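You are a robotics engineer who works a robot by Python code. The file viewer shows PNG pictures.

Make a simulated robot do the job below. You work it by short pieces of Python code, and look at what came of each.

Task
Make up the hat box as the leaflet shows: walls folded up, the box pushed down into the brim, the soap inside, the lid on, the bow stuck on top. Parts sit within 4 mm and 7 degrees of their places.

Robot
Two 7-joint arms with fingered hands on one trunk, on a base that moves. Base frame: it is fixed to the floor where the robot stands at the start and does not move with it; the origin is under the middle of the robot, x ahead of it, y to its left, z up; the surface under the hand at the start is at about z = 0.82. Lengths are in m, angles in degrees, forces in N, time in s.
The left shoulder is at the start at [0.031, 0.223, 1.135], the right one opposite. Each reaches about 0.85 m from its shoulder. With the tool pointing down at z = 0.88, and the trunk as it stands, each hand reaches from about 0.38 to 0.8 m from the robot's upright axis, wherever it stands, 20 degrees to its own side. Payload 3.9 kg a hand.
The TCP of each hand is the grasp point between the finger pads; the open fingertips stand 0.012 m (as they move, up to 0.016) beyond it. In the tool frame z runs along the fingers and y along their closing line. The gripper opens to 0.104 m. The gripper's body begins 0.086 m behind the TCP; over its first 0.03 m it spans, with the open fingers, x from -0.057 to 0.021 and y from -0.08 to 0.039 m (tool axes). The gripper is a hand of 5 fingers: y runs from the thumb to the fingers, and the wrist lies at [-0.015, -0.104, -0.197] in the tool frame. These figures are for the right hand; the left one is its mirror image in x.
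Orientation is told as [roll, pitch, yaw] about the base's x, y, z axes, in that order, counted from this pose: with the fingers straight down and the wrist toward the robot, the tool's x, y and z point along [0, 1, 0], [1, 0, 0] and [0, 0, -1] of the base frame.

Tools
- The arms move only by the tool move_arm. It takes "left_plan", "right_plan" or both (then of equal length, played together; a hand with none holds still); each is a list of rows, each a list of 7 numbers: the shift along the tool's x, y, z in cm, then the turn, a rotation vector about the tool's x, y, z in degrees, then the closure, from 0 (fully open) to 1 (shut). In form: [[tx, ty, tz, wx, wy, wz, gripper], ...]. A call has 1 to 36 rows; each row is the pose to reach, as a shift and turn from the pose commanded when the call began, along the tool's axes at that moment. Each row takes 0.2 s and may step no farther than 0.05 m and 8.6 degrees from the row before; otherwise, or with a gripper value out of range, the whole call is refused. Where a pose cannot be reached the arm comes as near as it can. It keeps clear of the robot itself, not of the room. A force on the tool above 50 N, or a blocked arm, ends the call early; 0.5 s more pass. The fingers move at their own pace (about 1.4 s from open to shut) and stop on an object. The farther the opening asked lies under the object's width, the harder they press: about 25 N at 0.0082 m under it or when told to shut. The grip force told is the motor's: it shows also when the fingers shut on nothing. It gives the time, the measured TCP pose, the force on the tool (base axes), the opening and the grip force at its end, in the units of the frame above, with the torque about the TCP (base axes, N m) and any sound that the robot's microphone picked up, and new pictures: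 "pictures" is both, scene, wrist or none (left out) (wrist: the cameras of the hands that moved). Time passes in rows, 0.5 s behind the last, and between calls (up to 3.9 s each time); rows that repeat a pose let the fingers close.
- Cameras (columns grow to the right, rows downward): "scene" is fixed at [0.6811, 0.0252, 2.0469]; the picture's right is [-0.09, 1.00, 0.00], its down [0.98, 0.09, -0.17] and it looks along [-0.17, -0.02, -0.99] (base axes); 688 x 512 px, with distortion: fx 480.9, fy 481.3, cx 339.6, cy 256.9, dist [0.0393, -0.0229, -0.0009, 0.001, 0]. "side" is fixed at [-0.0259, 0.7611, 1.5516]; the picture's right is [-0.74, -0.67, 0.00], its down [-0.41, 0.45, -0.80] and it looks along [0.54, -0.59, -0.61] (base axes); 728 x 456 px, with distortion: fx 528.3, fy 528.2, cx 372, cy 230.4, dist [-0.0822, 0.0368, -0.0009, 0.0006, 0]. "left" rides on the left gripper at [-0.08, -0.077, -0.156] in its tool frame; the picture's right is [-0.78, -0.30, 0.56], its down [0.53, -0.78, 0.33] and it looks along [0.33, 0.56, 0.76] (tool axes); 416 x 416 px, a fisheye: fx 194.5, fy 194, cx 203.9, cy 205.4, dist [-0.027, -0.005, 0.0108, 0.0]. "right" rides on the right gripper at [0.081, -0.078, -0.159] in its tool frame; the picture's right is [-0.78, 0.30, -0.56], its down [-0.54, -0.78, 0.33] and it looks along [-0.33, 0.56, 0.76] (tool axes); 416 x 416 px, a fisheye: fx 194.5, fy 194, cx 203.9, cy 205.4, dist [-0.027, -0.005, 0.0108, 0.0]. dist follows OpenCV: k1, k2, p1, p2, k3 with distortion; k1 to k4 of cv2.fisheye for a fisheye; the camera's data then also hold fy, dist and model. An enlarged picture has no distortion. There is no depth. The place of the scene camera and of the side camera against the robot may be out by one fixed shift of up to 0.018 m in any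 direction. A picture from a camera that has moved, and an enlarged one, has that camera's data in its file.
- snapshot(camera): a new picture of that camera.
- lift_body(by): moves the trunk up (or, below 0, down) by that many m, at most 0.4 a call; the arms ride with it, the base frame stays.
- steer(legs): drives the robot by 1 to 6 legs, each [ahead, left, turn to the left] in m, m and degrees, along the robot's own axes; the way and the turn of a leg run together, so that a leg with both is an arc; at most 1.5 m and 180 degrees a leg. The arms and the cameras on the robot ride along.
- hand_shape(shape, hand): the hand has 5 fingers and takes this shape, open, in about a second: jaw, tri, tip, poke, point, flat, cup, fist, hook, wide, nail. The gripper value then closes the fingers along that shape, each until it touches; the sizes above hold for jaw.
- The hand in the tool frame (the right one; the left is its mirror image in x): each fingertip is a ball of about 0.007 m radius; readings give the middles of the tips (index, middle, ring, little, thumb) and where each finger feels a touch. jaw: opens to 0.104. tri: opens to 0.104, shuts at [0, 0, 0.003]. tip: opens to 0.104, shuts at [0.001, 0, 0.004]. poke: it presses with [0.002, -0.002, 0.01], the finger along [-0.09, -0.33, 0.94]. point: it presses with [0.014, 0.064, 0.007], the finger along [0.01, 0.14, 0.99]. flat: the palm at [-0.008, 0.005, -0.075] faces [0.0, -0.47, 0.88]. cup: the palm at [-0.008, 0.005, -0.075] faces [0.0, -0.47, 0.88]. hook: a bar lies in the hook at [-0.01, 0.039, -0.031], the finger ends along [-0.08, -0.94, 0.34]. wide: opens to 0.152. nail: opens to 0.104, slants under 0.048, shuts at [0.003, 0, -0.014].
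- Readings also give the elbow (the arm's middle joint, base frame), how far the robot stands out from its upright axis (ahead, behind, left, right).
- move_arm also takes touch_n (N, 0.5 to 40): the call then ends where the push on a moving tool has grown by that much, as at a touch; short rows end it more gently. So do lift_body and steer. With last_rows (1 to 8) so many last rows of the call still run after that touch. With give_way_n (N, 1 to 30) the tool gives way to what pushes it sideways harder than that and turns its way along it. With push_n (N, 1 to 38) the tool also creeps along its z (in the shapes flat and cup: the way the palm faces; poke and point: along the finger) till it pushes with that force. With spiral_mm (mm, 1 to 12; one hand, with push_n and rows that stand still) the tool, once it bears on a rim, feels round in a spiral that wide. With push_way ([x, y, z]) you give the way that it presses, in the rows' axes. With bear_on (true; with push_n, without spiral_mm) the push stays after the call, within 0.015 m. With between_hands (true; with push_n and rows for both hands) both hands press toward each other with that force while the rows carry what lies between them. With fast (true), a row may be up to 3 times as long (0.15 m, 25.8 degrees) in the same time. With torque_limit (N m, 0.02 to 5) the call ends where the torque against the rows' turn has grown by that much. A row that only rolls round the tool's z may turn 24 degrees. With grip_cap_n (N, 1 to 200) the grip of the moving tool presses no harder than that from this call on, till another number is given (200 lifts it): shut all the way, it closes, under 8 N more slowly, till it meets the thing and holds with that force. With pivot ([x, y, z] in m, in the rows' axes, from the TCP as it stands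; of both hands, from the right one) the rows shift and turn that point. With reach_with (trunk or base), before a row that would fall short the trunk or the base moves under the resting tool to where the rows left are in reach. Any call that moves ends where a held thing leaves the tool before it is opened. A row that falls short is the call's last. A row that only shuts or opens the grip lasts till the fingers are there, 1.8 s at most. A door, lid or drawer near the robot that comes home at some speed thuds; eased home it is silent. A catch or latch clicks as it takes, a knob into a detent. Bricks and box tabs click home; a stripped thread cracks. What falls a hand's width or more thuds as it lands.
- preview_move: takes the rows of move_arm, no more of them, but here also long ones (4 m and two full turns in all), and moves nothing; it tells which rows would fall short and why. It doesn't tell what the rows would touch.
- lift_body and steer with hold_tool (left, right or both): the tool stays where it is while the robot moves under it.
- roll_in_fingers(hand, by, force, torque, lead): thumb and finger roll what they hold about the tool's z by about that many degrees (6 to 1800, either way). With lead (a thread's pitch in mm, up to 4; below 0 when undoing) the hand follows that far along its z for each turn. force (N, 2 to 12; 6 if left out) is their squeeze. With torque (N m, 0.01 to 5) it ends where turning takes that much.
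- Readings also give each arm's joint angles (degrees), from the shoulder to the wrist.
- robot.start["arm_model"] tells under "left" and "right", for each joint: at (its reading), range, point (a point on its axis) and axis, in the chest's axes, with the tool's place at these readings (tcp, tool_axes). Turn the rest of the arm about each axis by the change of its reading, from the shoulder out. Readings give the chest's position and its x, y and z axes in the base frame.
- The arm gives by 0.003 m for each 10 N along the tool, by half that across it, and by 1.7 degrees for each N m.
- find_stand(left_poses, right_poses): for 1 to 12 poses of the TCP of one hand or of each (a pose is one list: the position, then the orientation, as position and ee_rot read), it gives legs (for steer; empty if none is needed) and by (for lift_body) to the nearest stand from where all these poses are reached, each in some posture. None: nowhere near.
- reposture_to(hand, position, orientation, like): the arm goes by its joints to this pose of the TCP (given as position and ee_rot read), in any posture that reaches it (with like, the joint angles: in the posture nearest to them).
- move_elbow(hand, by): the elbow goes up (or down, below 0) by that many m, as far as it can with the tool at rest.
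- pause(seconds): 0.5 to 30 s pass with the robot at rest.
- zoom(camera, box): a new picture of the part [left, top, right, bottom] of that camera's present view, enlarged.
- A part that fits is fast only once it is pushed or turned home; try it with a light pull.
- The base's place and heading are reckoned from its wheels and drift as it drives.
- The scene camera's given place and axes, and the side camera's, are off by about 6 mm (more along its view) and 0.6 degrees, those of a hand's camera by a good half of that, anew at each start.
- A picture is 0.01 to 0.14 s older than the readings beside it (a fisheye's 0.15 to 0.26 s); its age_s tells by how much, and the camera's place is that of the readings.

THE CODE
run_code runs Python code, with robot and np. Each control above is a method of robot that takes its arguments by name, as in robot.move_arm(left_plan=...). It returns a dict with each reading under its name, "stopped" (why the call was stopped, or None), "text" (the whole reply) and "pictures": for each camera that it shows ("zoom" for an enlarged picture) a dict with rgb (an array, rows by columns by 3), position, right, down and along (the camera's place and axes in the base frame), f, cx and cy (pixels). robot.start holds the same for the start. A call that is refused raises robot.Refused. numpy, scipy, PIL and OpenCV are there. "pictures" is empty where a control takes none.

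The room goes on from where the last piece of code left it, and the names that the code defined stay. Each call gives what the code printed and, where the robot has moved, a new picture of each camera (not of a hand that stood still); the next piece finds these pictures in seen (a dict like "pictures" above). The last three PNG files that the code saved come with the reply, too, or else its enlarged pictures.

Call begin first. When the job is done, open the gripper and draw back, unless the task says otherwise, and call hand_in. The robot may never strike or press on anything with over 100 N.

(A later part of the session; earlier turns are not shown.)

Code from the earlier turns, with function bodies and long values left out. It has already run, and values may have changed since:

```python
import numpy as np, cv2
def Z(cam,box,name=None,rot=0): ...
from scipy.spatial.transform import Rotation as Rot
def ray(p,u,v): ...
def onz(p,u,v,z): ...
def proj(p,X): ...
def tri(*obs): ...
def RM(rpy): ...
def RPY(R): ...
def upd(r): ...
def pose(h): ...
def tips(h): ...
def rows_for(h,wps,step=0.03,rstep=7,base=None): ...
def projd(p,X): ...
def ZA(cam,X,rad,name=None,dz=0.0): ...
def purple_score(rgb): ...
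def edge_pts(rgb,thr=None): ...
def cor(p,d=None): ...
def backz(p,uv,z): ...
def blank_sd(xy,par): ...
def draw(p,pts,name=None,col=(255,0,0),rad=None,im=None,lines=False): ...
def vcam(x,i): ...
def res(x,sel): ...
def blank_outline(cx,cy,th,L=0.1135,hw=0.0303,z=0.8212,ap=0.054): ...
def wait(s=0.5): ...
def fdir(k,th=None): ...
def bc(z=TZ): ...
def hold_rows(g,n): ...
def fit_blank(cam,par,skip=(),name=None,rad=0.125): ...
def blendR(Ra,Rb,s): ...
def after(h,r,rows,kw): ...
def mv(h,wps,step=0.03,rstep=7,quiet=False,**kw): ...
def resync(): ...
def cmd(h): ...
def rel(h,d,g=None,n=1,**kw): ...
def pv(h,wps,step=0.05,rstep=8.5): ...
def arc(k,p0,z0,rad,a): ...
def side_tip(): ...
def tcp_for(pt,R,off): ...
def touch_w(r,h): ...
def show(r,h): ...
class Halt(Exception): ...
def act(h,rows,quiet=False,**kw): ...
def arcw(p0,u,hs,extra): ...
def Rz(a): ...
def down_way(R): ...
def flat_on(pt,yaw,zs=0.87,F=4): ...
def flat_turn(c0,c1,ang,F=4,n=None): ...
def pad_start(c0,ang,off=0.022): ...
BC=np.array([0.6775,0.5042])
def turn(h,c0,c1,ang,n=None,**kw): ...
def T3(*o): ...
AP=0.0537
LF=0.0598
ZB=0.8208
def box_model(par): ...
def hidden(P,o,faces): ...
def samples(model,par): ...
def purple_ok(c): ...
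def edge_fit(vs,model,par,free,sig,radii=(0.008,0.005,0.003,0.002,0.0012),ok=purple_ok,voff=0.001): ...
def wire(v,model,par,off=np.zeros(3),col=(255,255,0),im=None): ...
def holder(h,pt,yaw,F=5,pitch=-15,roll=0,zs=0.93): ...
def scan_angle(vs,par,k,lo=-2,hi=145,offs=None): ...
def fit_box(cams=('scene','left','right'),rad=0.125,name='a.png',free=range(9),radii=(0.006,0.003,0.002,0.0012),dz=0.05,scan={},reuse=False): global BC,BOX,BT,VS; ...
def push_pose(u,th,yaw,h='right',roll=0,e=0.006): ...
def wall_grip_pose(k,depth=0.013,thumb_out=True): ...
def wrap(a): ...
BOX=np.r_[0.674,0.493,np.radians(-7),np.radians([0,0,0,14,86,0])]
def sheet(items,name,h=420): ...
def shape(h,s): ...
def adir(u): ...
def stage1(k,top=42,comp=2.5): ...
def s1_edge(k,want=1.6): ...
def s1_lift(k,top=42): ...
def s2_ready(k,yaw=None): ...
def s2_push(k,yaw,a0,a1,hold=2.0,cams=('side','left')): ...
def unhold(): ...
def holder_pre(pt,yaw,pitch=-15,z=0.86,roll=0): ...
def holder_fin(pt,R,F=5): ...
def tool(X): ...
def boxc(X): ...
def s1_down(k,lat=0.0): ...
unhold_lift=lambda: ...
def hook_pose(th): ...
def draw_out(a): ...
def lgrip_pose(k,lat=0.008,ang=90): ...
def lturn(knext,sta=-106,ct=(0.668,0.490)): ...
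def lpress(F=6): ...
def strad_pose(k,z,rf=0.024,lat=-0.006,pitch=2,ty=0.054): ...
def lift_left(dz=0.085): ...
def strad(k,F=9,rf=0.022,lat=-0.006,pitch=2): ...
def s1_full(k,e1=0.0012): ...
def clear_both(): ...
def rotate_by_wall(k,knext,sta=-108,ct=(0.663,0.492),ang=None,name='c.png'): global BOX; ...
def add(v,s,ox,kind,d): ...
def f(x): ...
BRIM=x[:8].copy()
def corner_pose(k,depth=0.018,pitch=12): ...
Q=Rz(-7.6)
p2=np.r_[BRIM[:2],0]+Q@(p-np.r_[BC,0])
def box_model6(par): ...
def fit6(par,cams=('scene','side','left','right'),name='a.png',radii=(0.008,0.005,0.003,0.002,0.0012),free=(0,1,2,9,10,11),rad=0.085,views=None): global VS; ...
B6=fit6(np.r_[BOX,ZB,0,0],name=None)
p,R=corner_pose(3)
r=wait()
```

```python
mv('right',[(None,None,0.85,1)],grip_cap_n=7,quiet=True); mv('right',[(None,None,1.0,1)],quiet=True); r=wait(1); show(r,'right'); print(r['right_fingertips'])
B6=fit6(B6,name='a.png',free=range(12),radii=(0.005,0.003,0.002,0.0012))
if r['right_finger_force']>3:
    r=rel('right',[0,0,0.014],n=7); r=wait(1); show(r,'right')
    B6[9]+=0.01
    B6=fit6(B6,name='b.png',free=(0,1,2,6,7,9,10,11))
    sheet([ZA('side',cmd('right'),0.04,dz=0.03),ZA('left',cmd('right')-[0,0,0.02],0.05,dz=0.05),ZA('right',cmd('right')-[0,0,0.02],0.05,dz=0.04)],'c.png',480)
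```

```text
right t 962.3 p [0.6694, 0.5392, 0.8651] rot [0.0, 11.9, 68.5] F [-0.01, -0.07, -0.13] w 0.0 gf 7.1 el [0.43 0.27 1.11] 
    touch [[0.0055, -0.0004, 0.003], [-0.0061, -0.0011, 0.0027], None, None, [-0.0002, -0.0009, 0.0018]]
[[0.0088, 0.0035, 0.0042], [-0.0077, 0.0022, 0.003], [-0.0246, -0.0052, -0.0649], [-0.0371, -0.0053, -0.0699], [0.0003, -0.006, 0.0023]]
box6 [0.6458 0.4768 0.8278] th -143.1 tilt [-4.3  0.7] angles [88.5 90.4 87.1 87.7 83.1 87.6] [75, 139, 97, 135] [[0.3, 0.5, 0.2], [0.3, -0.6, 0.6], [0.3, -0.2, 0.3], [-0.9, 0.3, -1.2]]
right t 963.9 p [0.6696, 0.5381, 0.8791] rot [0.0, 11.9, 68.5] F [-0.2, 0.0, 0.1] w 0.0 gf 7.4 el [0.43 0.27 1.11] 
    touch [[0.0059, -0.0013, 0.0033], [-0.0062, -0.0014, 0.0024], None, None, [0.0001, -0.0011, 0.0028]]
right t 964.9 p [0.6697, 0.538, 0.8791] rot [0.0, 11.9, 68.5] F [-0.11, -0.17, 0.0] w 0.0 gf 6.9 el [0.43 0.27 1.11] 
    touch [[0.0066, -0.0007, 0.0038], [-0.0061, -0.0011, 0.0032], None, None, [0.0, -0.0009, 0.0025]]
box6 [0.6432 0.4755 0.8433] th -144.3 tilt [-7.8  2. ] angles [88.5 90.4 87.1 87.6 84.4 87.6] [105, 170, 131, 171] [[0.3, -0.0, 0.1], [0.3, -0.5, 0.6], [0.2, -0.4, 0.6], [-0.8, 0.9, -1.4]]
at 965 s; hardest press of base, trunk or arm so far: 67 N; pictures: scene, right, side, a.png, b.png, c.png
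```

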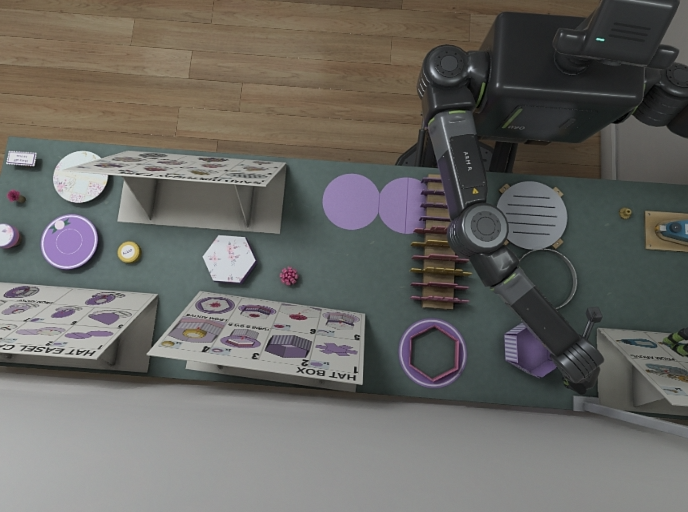

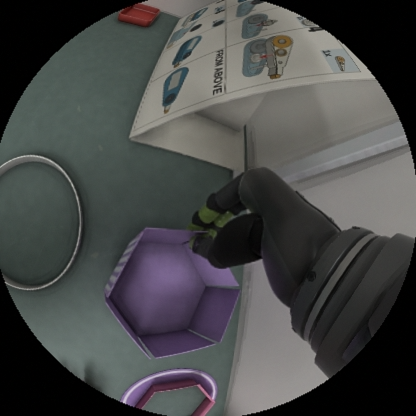

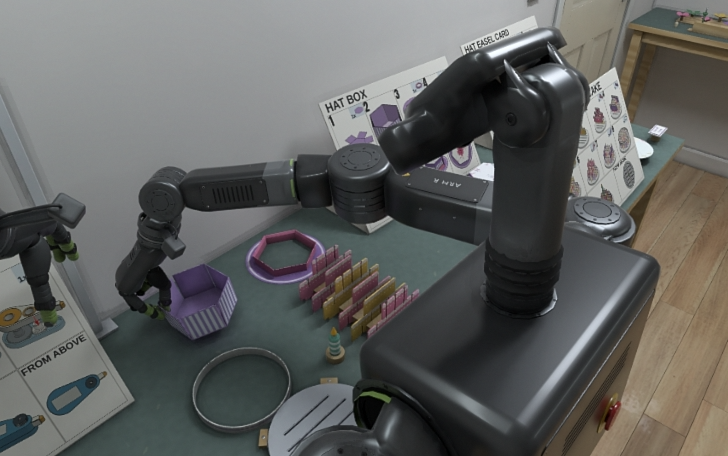

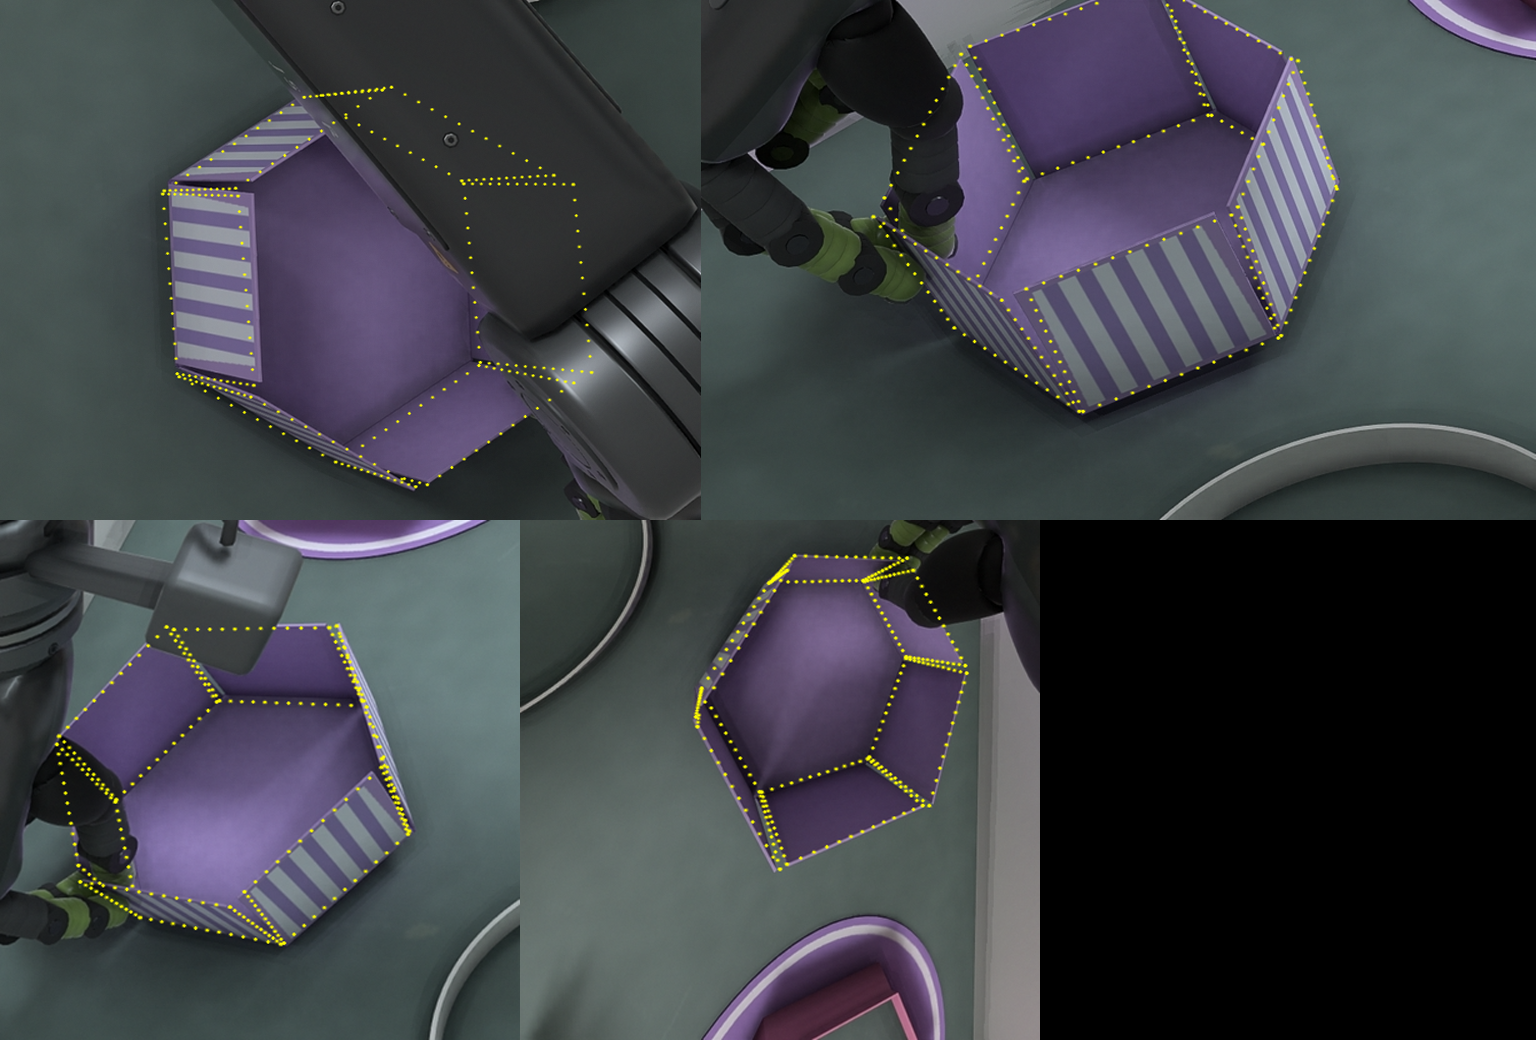

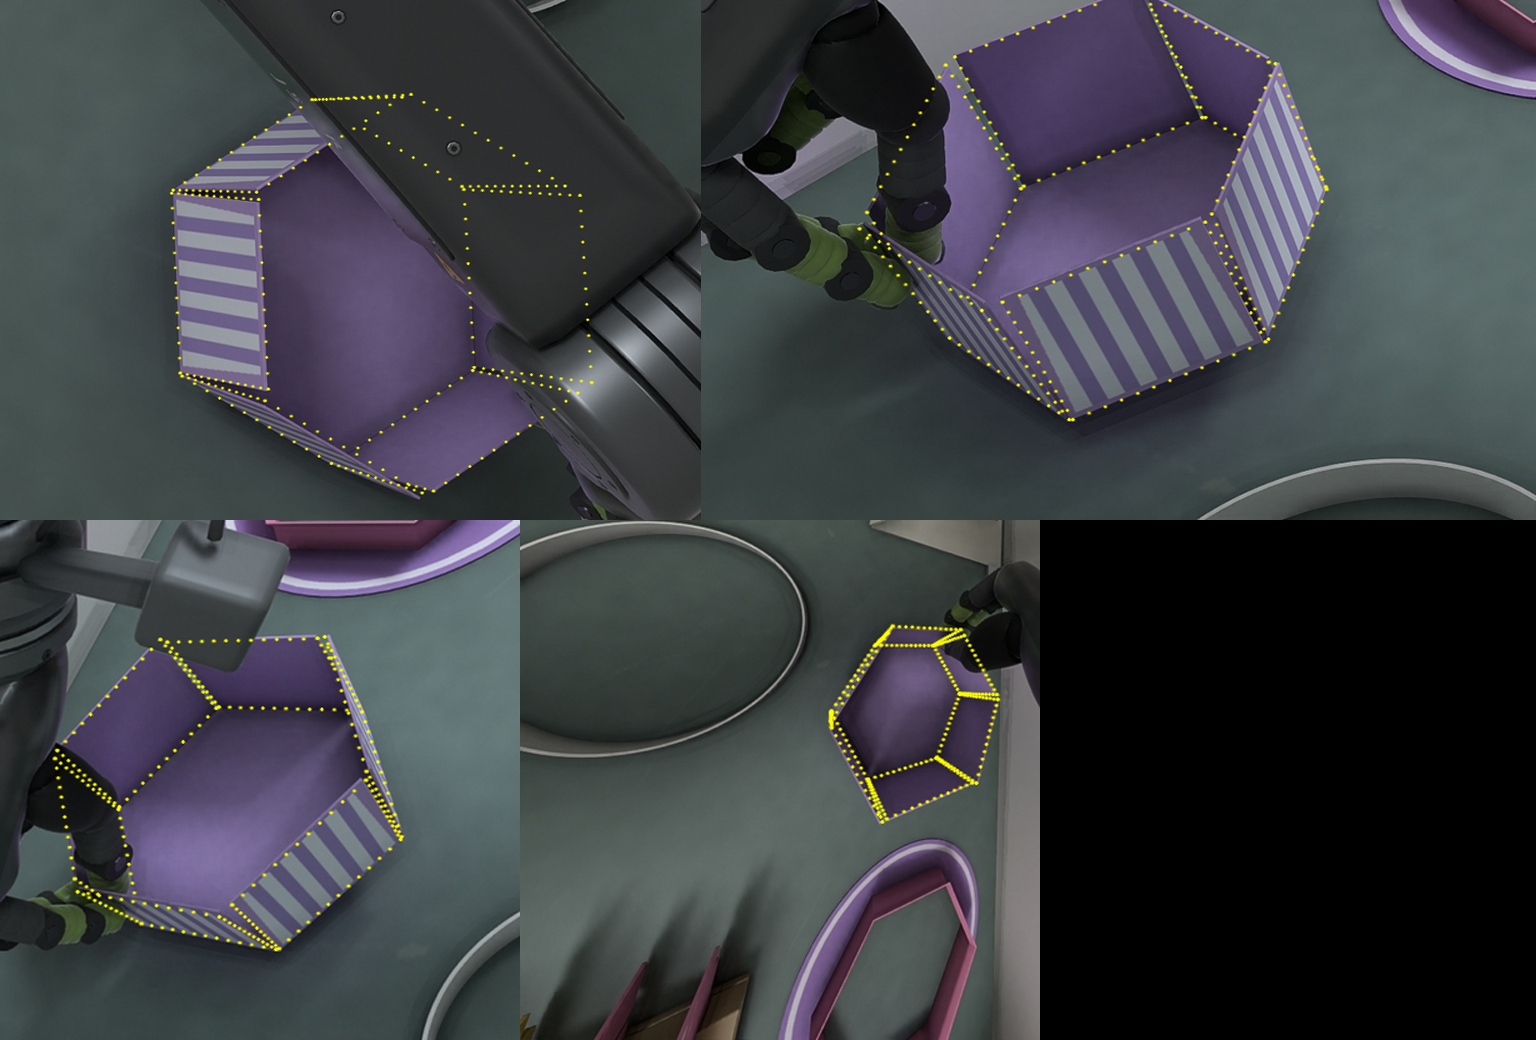

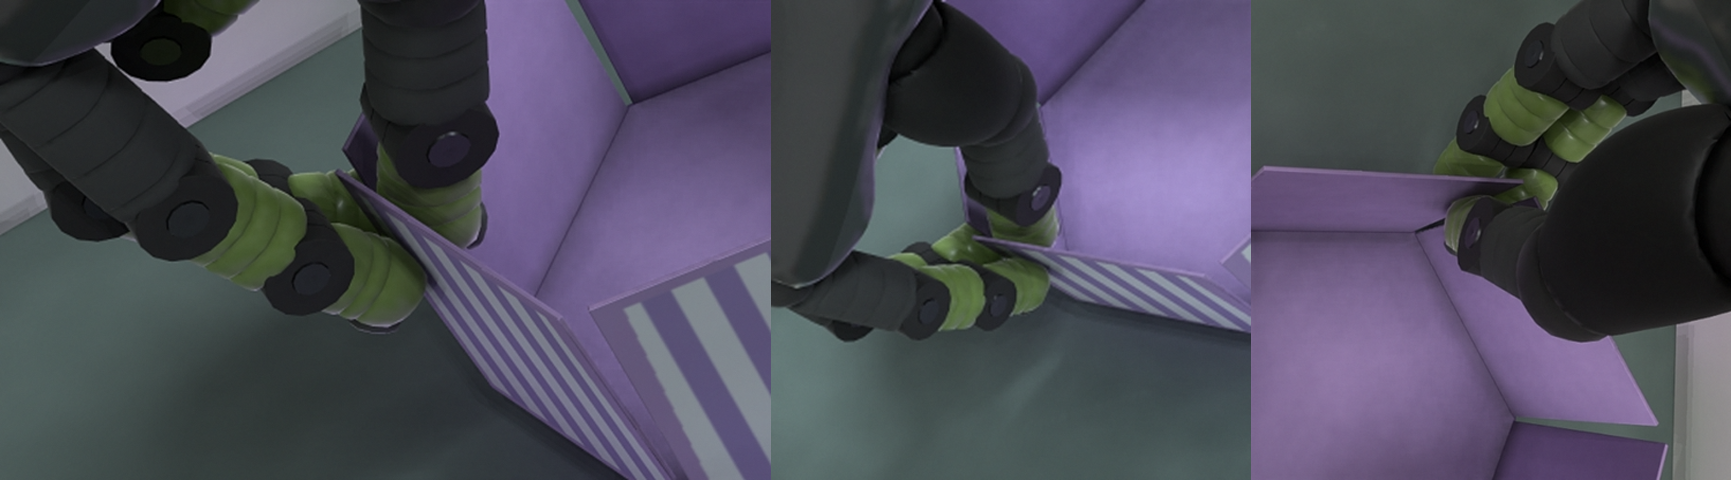

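```python
B6[3:9]=BOX[3:9]
B6=fit6(B6,name=None,free=range(12),radii=(0.004,0.003,0.002,0.0012),views=VS)
def boxT(par): return np.array([par[0],par[1],par[9]]),Rot.from_rotvec([par[10],par[11],0]).as_matrix()@Rot.from_rotvec([0,0,par[2]]).as_matrix()
def in_hand(h,par):
    p,R=pose(h); c,Q=boxT(par); return R.T@(c-p),R.T@Q
def hand_for(HB,c,th):
    Q=Rot.from_rotvec([0,0,th]).as_matrix(); R=Q@HB[1].T; return np.array(c)-R@HB[0],R
HB=in_hand('right',B6); print(HB[0])
thB=BRIM[2]+np.radians(30); thB+=np.round((B6[2]-thB)/(np.pi/3))*np.pi/3; print(np.degrees(thB),np.degrees(B6[2]))
p1,R1=hand_for(HB,[B6[0],B6[1],0.875],B6[2]); p2,R2=hand_for(HB,[0.668,0.34,0.875],thB); p3,R3=hand_for(HB,[BRIM[0],BRIM[1],0.875],thB); p4,R4=hand_for(HB,[BRIM[0],BRIM[1],0.856],thB)
print(p1,RPY(R1),p4,RPY(R4))
mv('right',[(p1,R1,None,6)],quiet=True)
mv('right',[(p2,R2,None),(p3,R3,None)],step=0.012); wait()
mv('right',[(p4,R4,None,5)],quiet=True)
mv('left',[([0.58,0.56,1.03],[0,-5,-35],None)],quiet=True); r=wait(1); show(r,'right')
B6[[0,1,9,2,10,11]]=[BRIM[0],BRIM[1],0.856,thB,0,0]
B6=fit6(B6,name='b.png',free=range(12),radii=(0.005,0.003,0.002,0.0012))
```

```text
box6 [0.6429 0.4757 0.844 ] th -144.4 tilt [-8.1  2.7] angles [87.3 89.8 86.3 88.2 84.6 88.4] [114, 167, 130, 174] [[0.5, -0.2, 0.1], [0.0, -0.4, 0.4], [-0.3, -0.3, 0.1], [-0.3, 0.8, -0.6]]
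[ 0.0022 -0.0591  0.0484]
-509.23773525304665 -504.3528178452379
[0.6678 0.5324 0.9197] [ 0.413   3.402  68.5551] [0.7069 0.3122 0.9007] [ 0.413   3.402  63.6702]
right t 970.9 p [0.7057, 0.3115, 0.9203] rot [0.5, 3.6, 63.6] F [0.2, 0.5, -0.8] w 0.0 gf 7.0 el [0.42 0.06 1.12] 
    touch [[0.0053, -0.0011, 0.0038], [-0.0057, -0.001, 0.0032], None, None, [0.0003, -0.0006, 0.0022]]
right t 975.8 p [0.7062, 0.3116, 0.9006] rot [0.2, 3.5, 63.6] F [-0.03, 0.03, 0.03] w 0.0 gf 6.6 el [0.42 0.06 1.12] 
    touch [[0.0056, -0.0014, 0.0036], [-0.0064, -0.0008, 0.0028], None, None, [0.0003, -0.0011, 0.0017]]
box6 [0.6763 0.2557 0.8563] th -149.4 tilt [-0.7 -0.1] angles [87.3 90.1 85.5 88.  85.4 89. ] [80, 151, 146, 177] [[0.3, 0.3, 0.1], [-0.1, 0.4, -0.3], [-0.2, -0.2, 0.5], [-0.0, -0.5, -0.3]]
at 976 s; hardest press of base, trunk or arm so far: 67 N; pictures: scene, right, left, side, b.png
```

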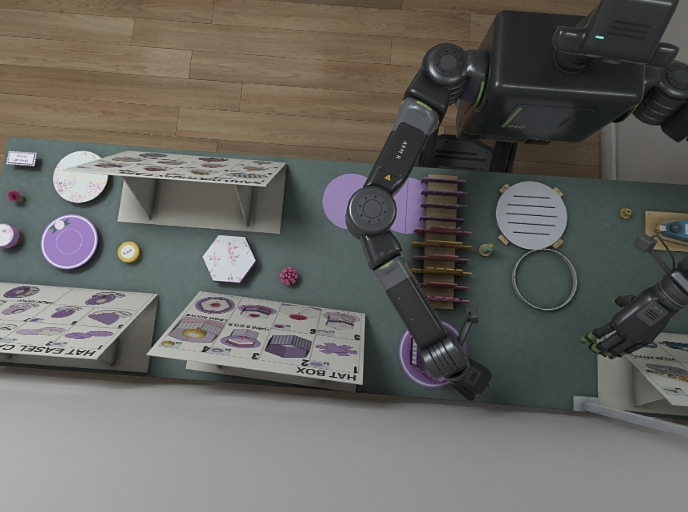

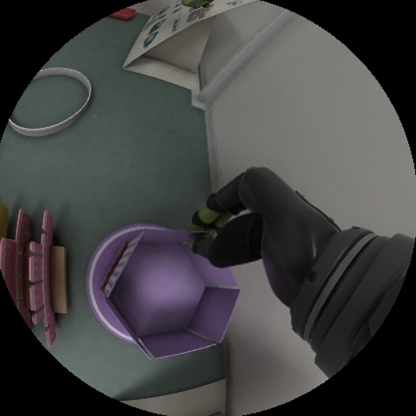

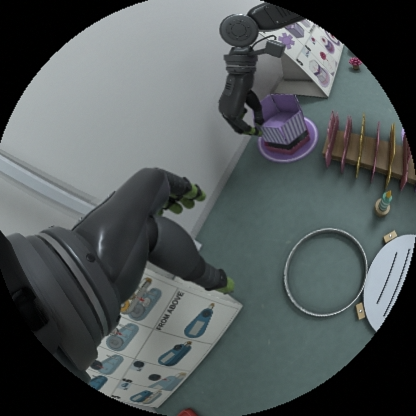

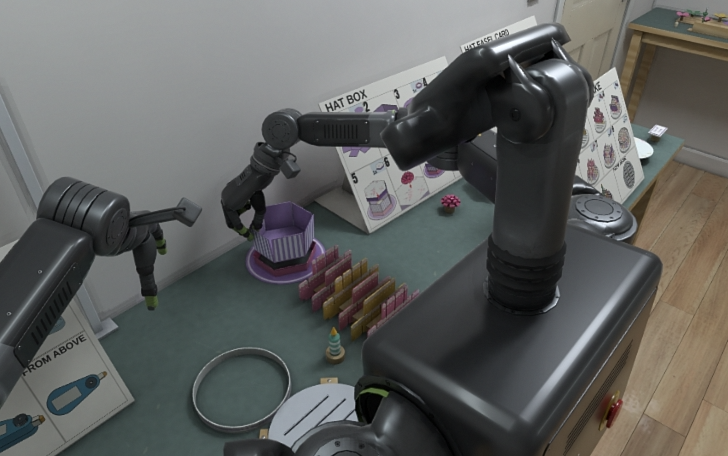

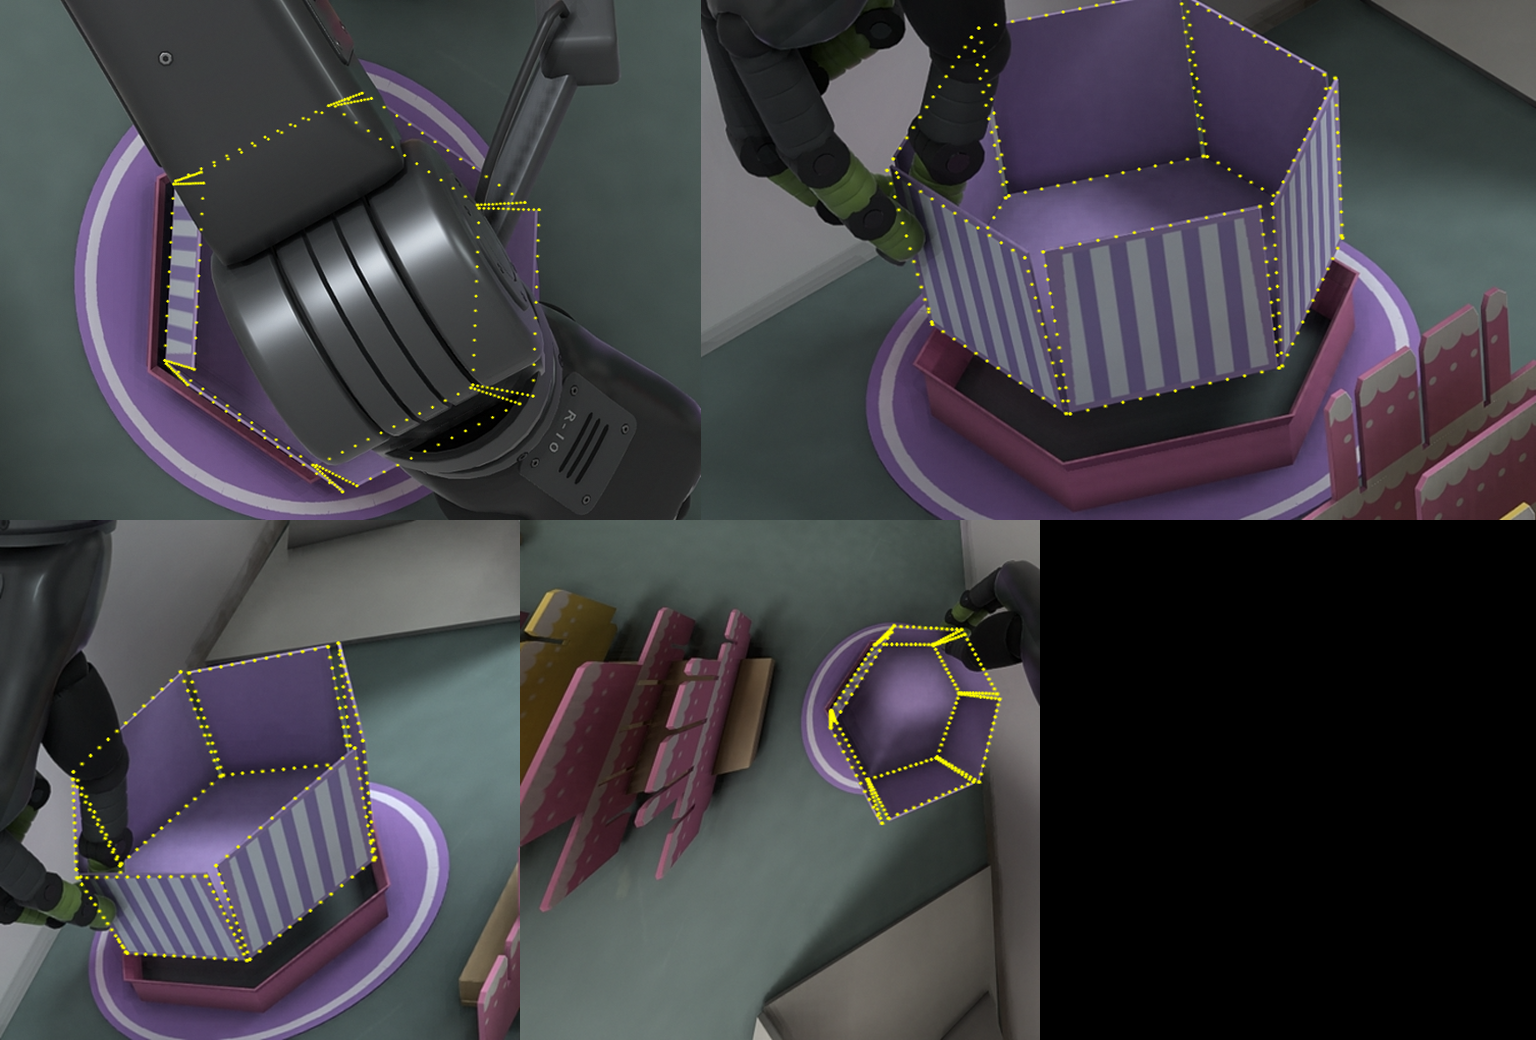

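```python
HB=in_hand('right',B6)
p4,R4=hand_for(HB,[BRIM[0],BRIM[1],0.8425],thB)
mv('right',[(p4,R4,None,6)],quiet=True); r=wait(1); show(r,'right'); print(p4)
B6[[0,1,9,2,10,11]]=[BRIM[0],BRIM[1],0.8425,thB,0,0]
B6=fit6(B6,name=None,radii=(0.003,0.002,0.0012))
def brim_model(par):
    cx,cy,th,Rt,zt=par[:5]; P=[np.array([cx+Rt*np.cos(th+k*np.pi/3),cy+Rt*np.sin(th+k*np.pi/3),zt]) for k in range(7)]
    return [(P[k],P[k+1],'step') for k in range(6)],[]
sheet([wire(v,brim_model,BRIM,col=(0,255,255),im=wire(v,box_model6,B6)) for v in VS],'a.png',520)
```

```text
right t 978.5 p [0.7064, 0.3116, 0.8863] rot [0.4, 3.2, 63.6] F [-0.26, 0.01, -0.25] w 0.0 gf 6.9 el [0.42 0.06 1.11] 
    touch [[0.0069, 0.0002, 0.0038], [-0.0057, -0.0002, 0.0034], None, None, [0.0001, 0.0005, 0.0028]]
[0.7071 0.3133 0.8874]
box6 [0.6754 0.259  0.8441] th -151.2 tilt [-0.7  0.2] angles [87.3 90.1 85.5 88.  85.4 89. ] [83, 153, 158, 155] [[0.6, -0.1, -0.0], [-0.2, 0.2, -0.2], [-0.2, -0.1, 0.0], [-0.2, -0.0, 0.2]]
at 978 s; hardest press of base, trunk or arm so far: 67 N; pictures: scene, right, side, a.png
```

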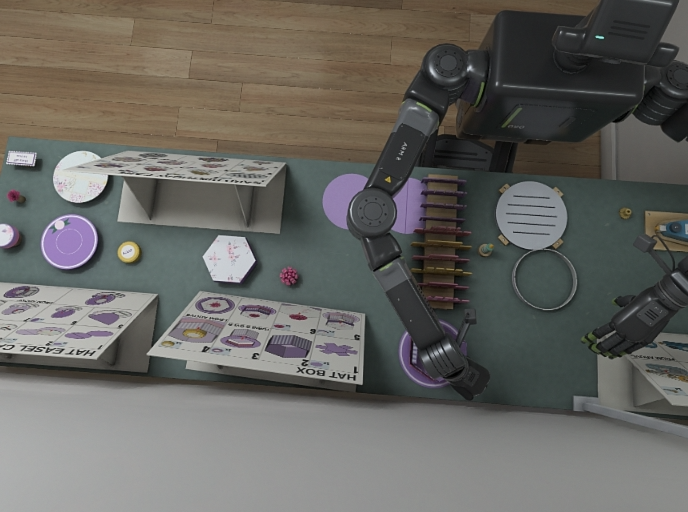

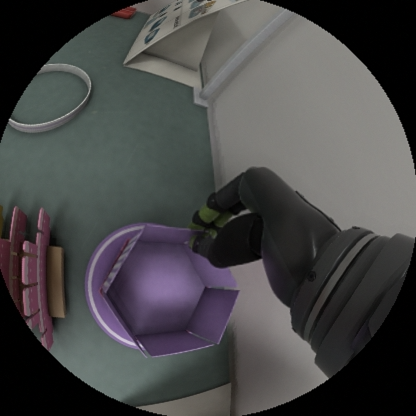

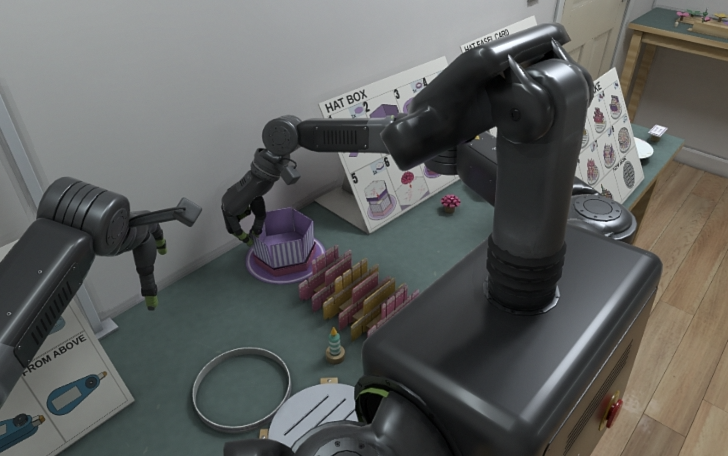

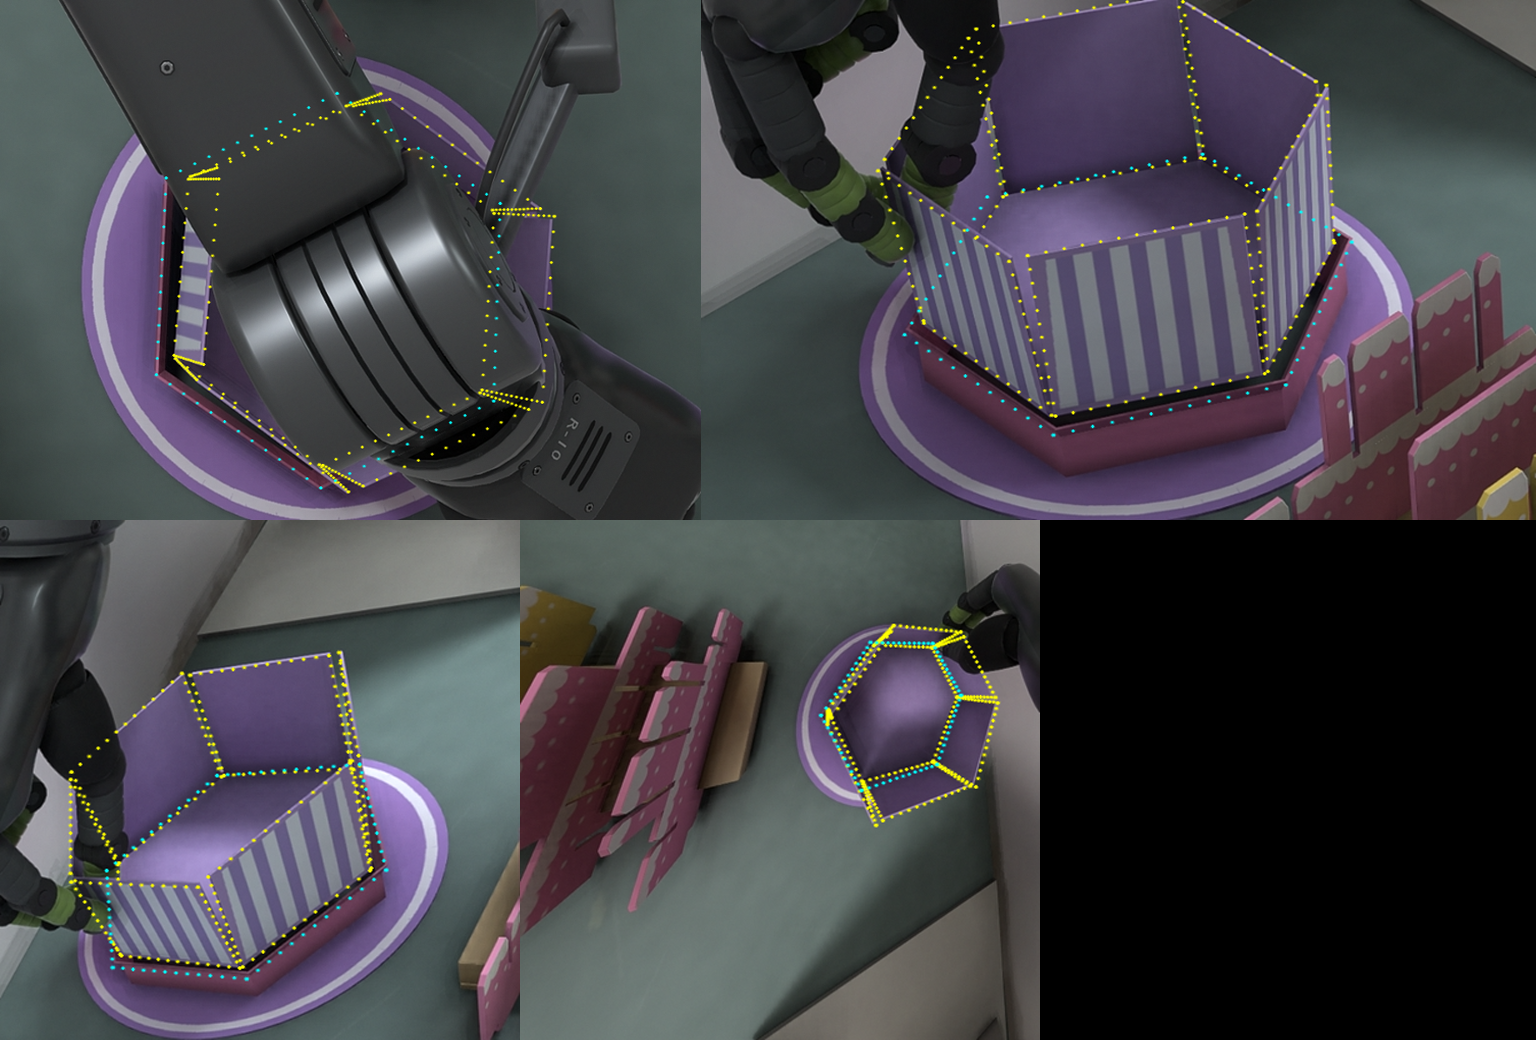

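```python
HB=in_hand('right',B6)
p4,R4=hand_for(HB,[BRIM[0],BRIM[1],0.8435],thB)
mv('right',[(p4,R4,None,4)],quiet=True); wait()
p5,R5=hand_for(HB,[BRIM[0],BRIM[1],0.831],thB)
r=mv('right',[(p5,R5,None)],step=0.001,touch_n=3); r=wait(1); show(r,'right'); print(p5)
p,R=pose('right'); c=p+R@HB[0]
B6[[0,1,9,2,10,11]]=[c[0],c[1],c[2],thB,0,0]
B6=fit6(B6,name=None,radii=(0.004,0.003,0.002,0.0012))
sheet([wire(v,brim_model,BRIM,col=(0,255,255),im=wire(v,box_model6,B6)) for v in VS],'a.png',520)
```

```text
right t 983.5 p [0.707, 0.3111, 0.874] rot [0.6, 2.4, 65.4] F [0.2, -0.5, 0.0] w 0.0 gf 7.0 el [0.42 0.07 1.1 ] 
    touch [[0.0067, -0.001, 0.0037], [-0.0056, -0.0009, 0.0043], None, None, [-0.0004, -0.0001, 0.0025]]
right t 984.5 p [0.707, 0.3113, 0.8738] rot [0.6, 2.4, 65.4] F [0.25, -0.05, -0.02] w 0.0 gf 7.2 el [0.42 0.06 1.1 ] 
    touch [[0.006, -0.0015, 0.0025], [-0.0049, -0.0013, 0.0039], None, None, [-0.0003, -0.0001, 0.0016]]
[0.7063 0.311  0.8739]
box6 [0.6777 0.2569 0.8305] th -148.2 tilt [-0.3  1.4] angles [87.3 90.1 85.5 88.  85.4 89. ] [85, 129, 127, 171] [[0.8, 0.6, 0.0], [0.1, -0.2, 0.1], [-0.4, -0.9, 0.9], [-0.4, 0.5, -1.0]]
at 985 s; hardest press of base, trunk or arm so far: 67 N; pictures: scene, right, side, a.png
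```

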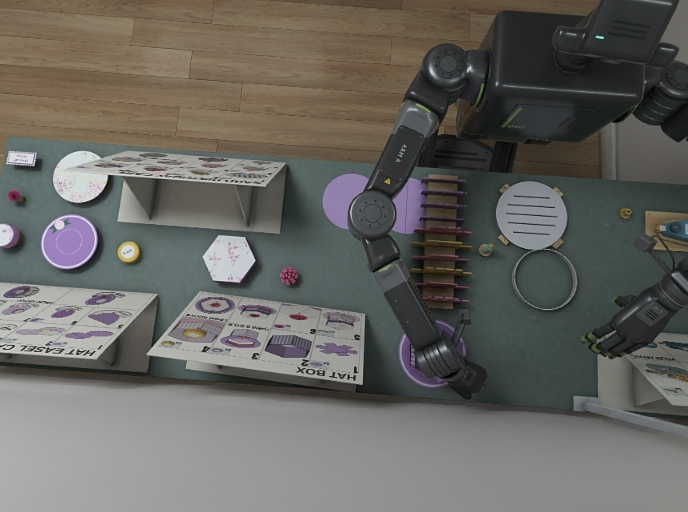

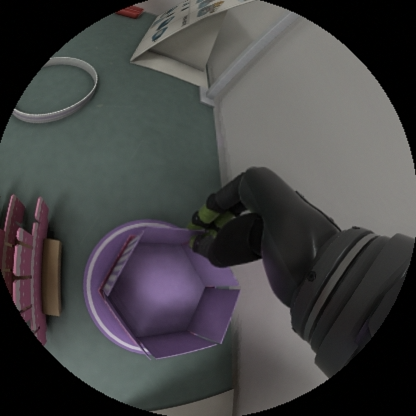

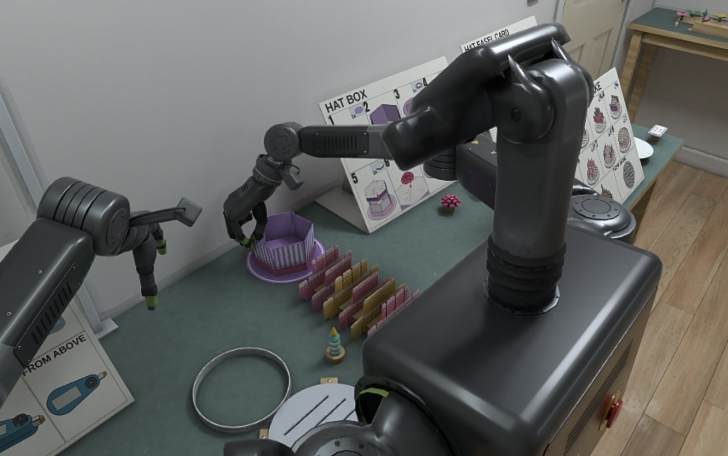

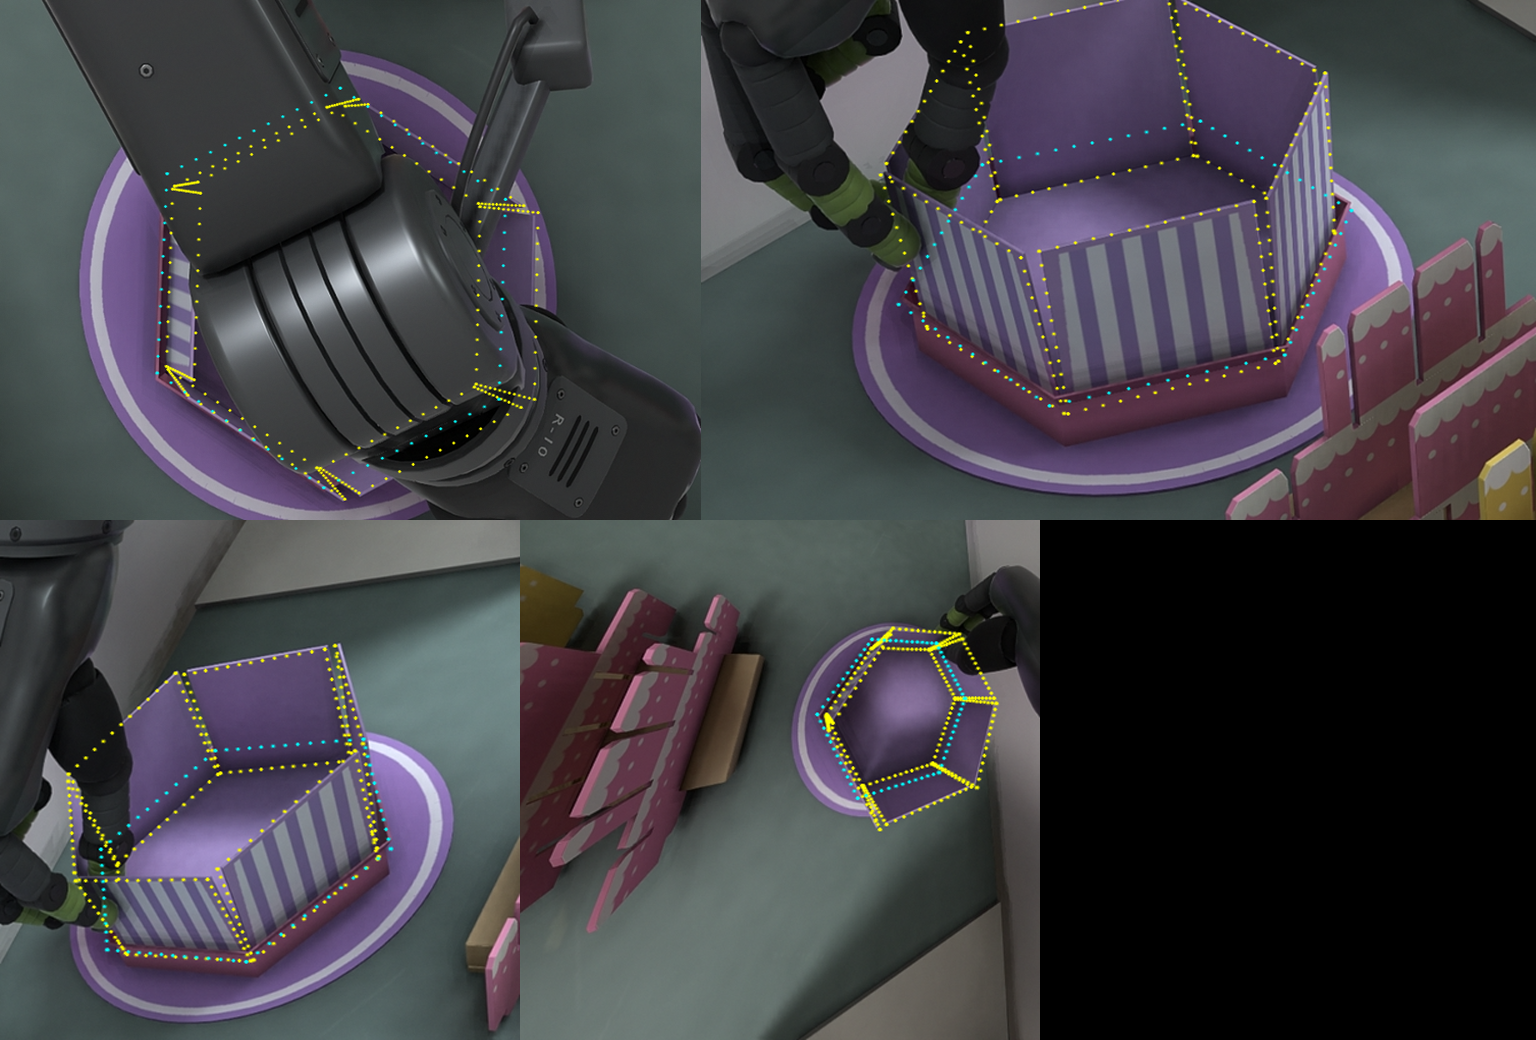

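```python
B6b=B6.copy(); B6b[10:12]*=0.7
HB=in_hand('right',B6b)
p5,R5=hand_for(HB,[0.6775,0.2574,0.828],B6[2]-np.radians(0.4)); p6=p5-[0,0,0.012]
r=mv('right',[(p5,R5,None,4),(p6,R5,None)],step=0.001,touch_n=3.5); r=wait(1); show(r,'right'); print(p6)
p,R=pose('right'); c=p+R@HB[0]; print(c)
B6[[0,1,9,10,11]]=[c[0],c[1],c[2],0,0]
B6=fit6(B6,name=None,radii=(0.004,0.003,0.002,0.0012))
sheet([wire(v,box_model6,B6) for v in VS],'a.png',520)
```

```text
right t 988.1 p [0.7065, 0.3114, 0.8647] rot [-0.2, 2.0, 65.1] F [0.4, -0.1, 1.7] w 0.0 gf 6.8 el [0.42 0.06 1.09] | STOP: stopped in row 15 (right hand): the force on the tool changed by as much as was asked; the commanded pose now 
    touch [[0.0064, -0.0017, 0.0029], [-0.0061, -0.0012, 0.0028], None, None, [-0.0002, -0.0012, 0.0038]]
right t 989.1 p [0.7066, 0.3114, 0.8647] rot [-0.2, 2.0, 65.1] F [0.2, -0.38, 0.99] w 0.0 gf 6.7 el [0.42 0.06 1.09] 
    touch [[0.0058, -0.0006, 0.0026], [-0.0057, -0.001, 0.0027], None, None, [-0.0005, -0.0016, 0.0026]]
[0.7065 0.3114 0.86  ]
[0.6777 0.2572 0.821 ]
box6 [0.677  0.2575 0.8226] th -148.3 tilt [-0.6  1. ] angles [87.3 90.1 85.5 88.  85.4 89. ] [62, 70, 79, 143] [[0.1, -0.1, 0.0], [-0.0, -0.5, 0.2], [-0.0, 0.1, 0.0], [-0.1, 0.4, -0.3]]
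at 989 s; hardest press of base, trunk or arm so far: 67 N; pictures: scene, right, side, a.png
```

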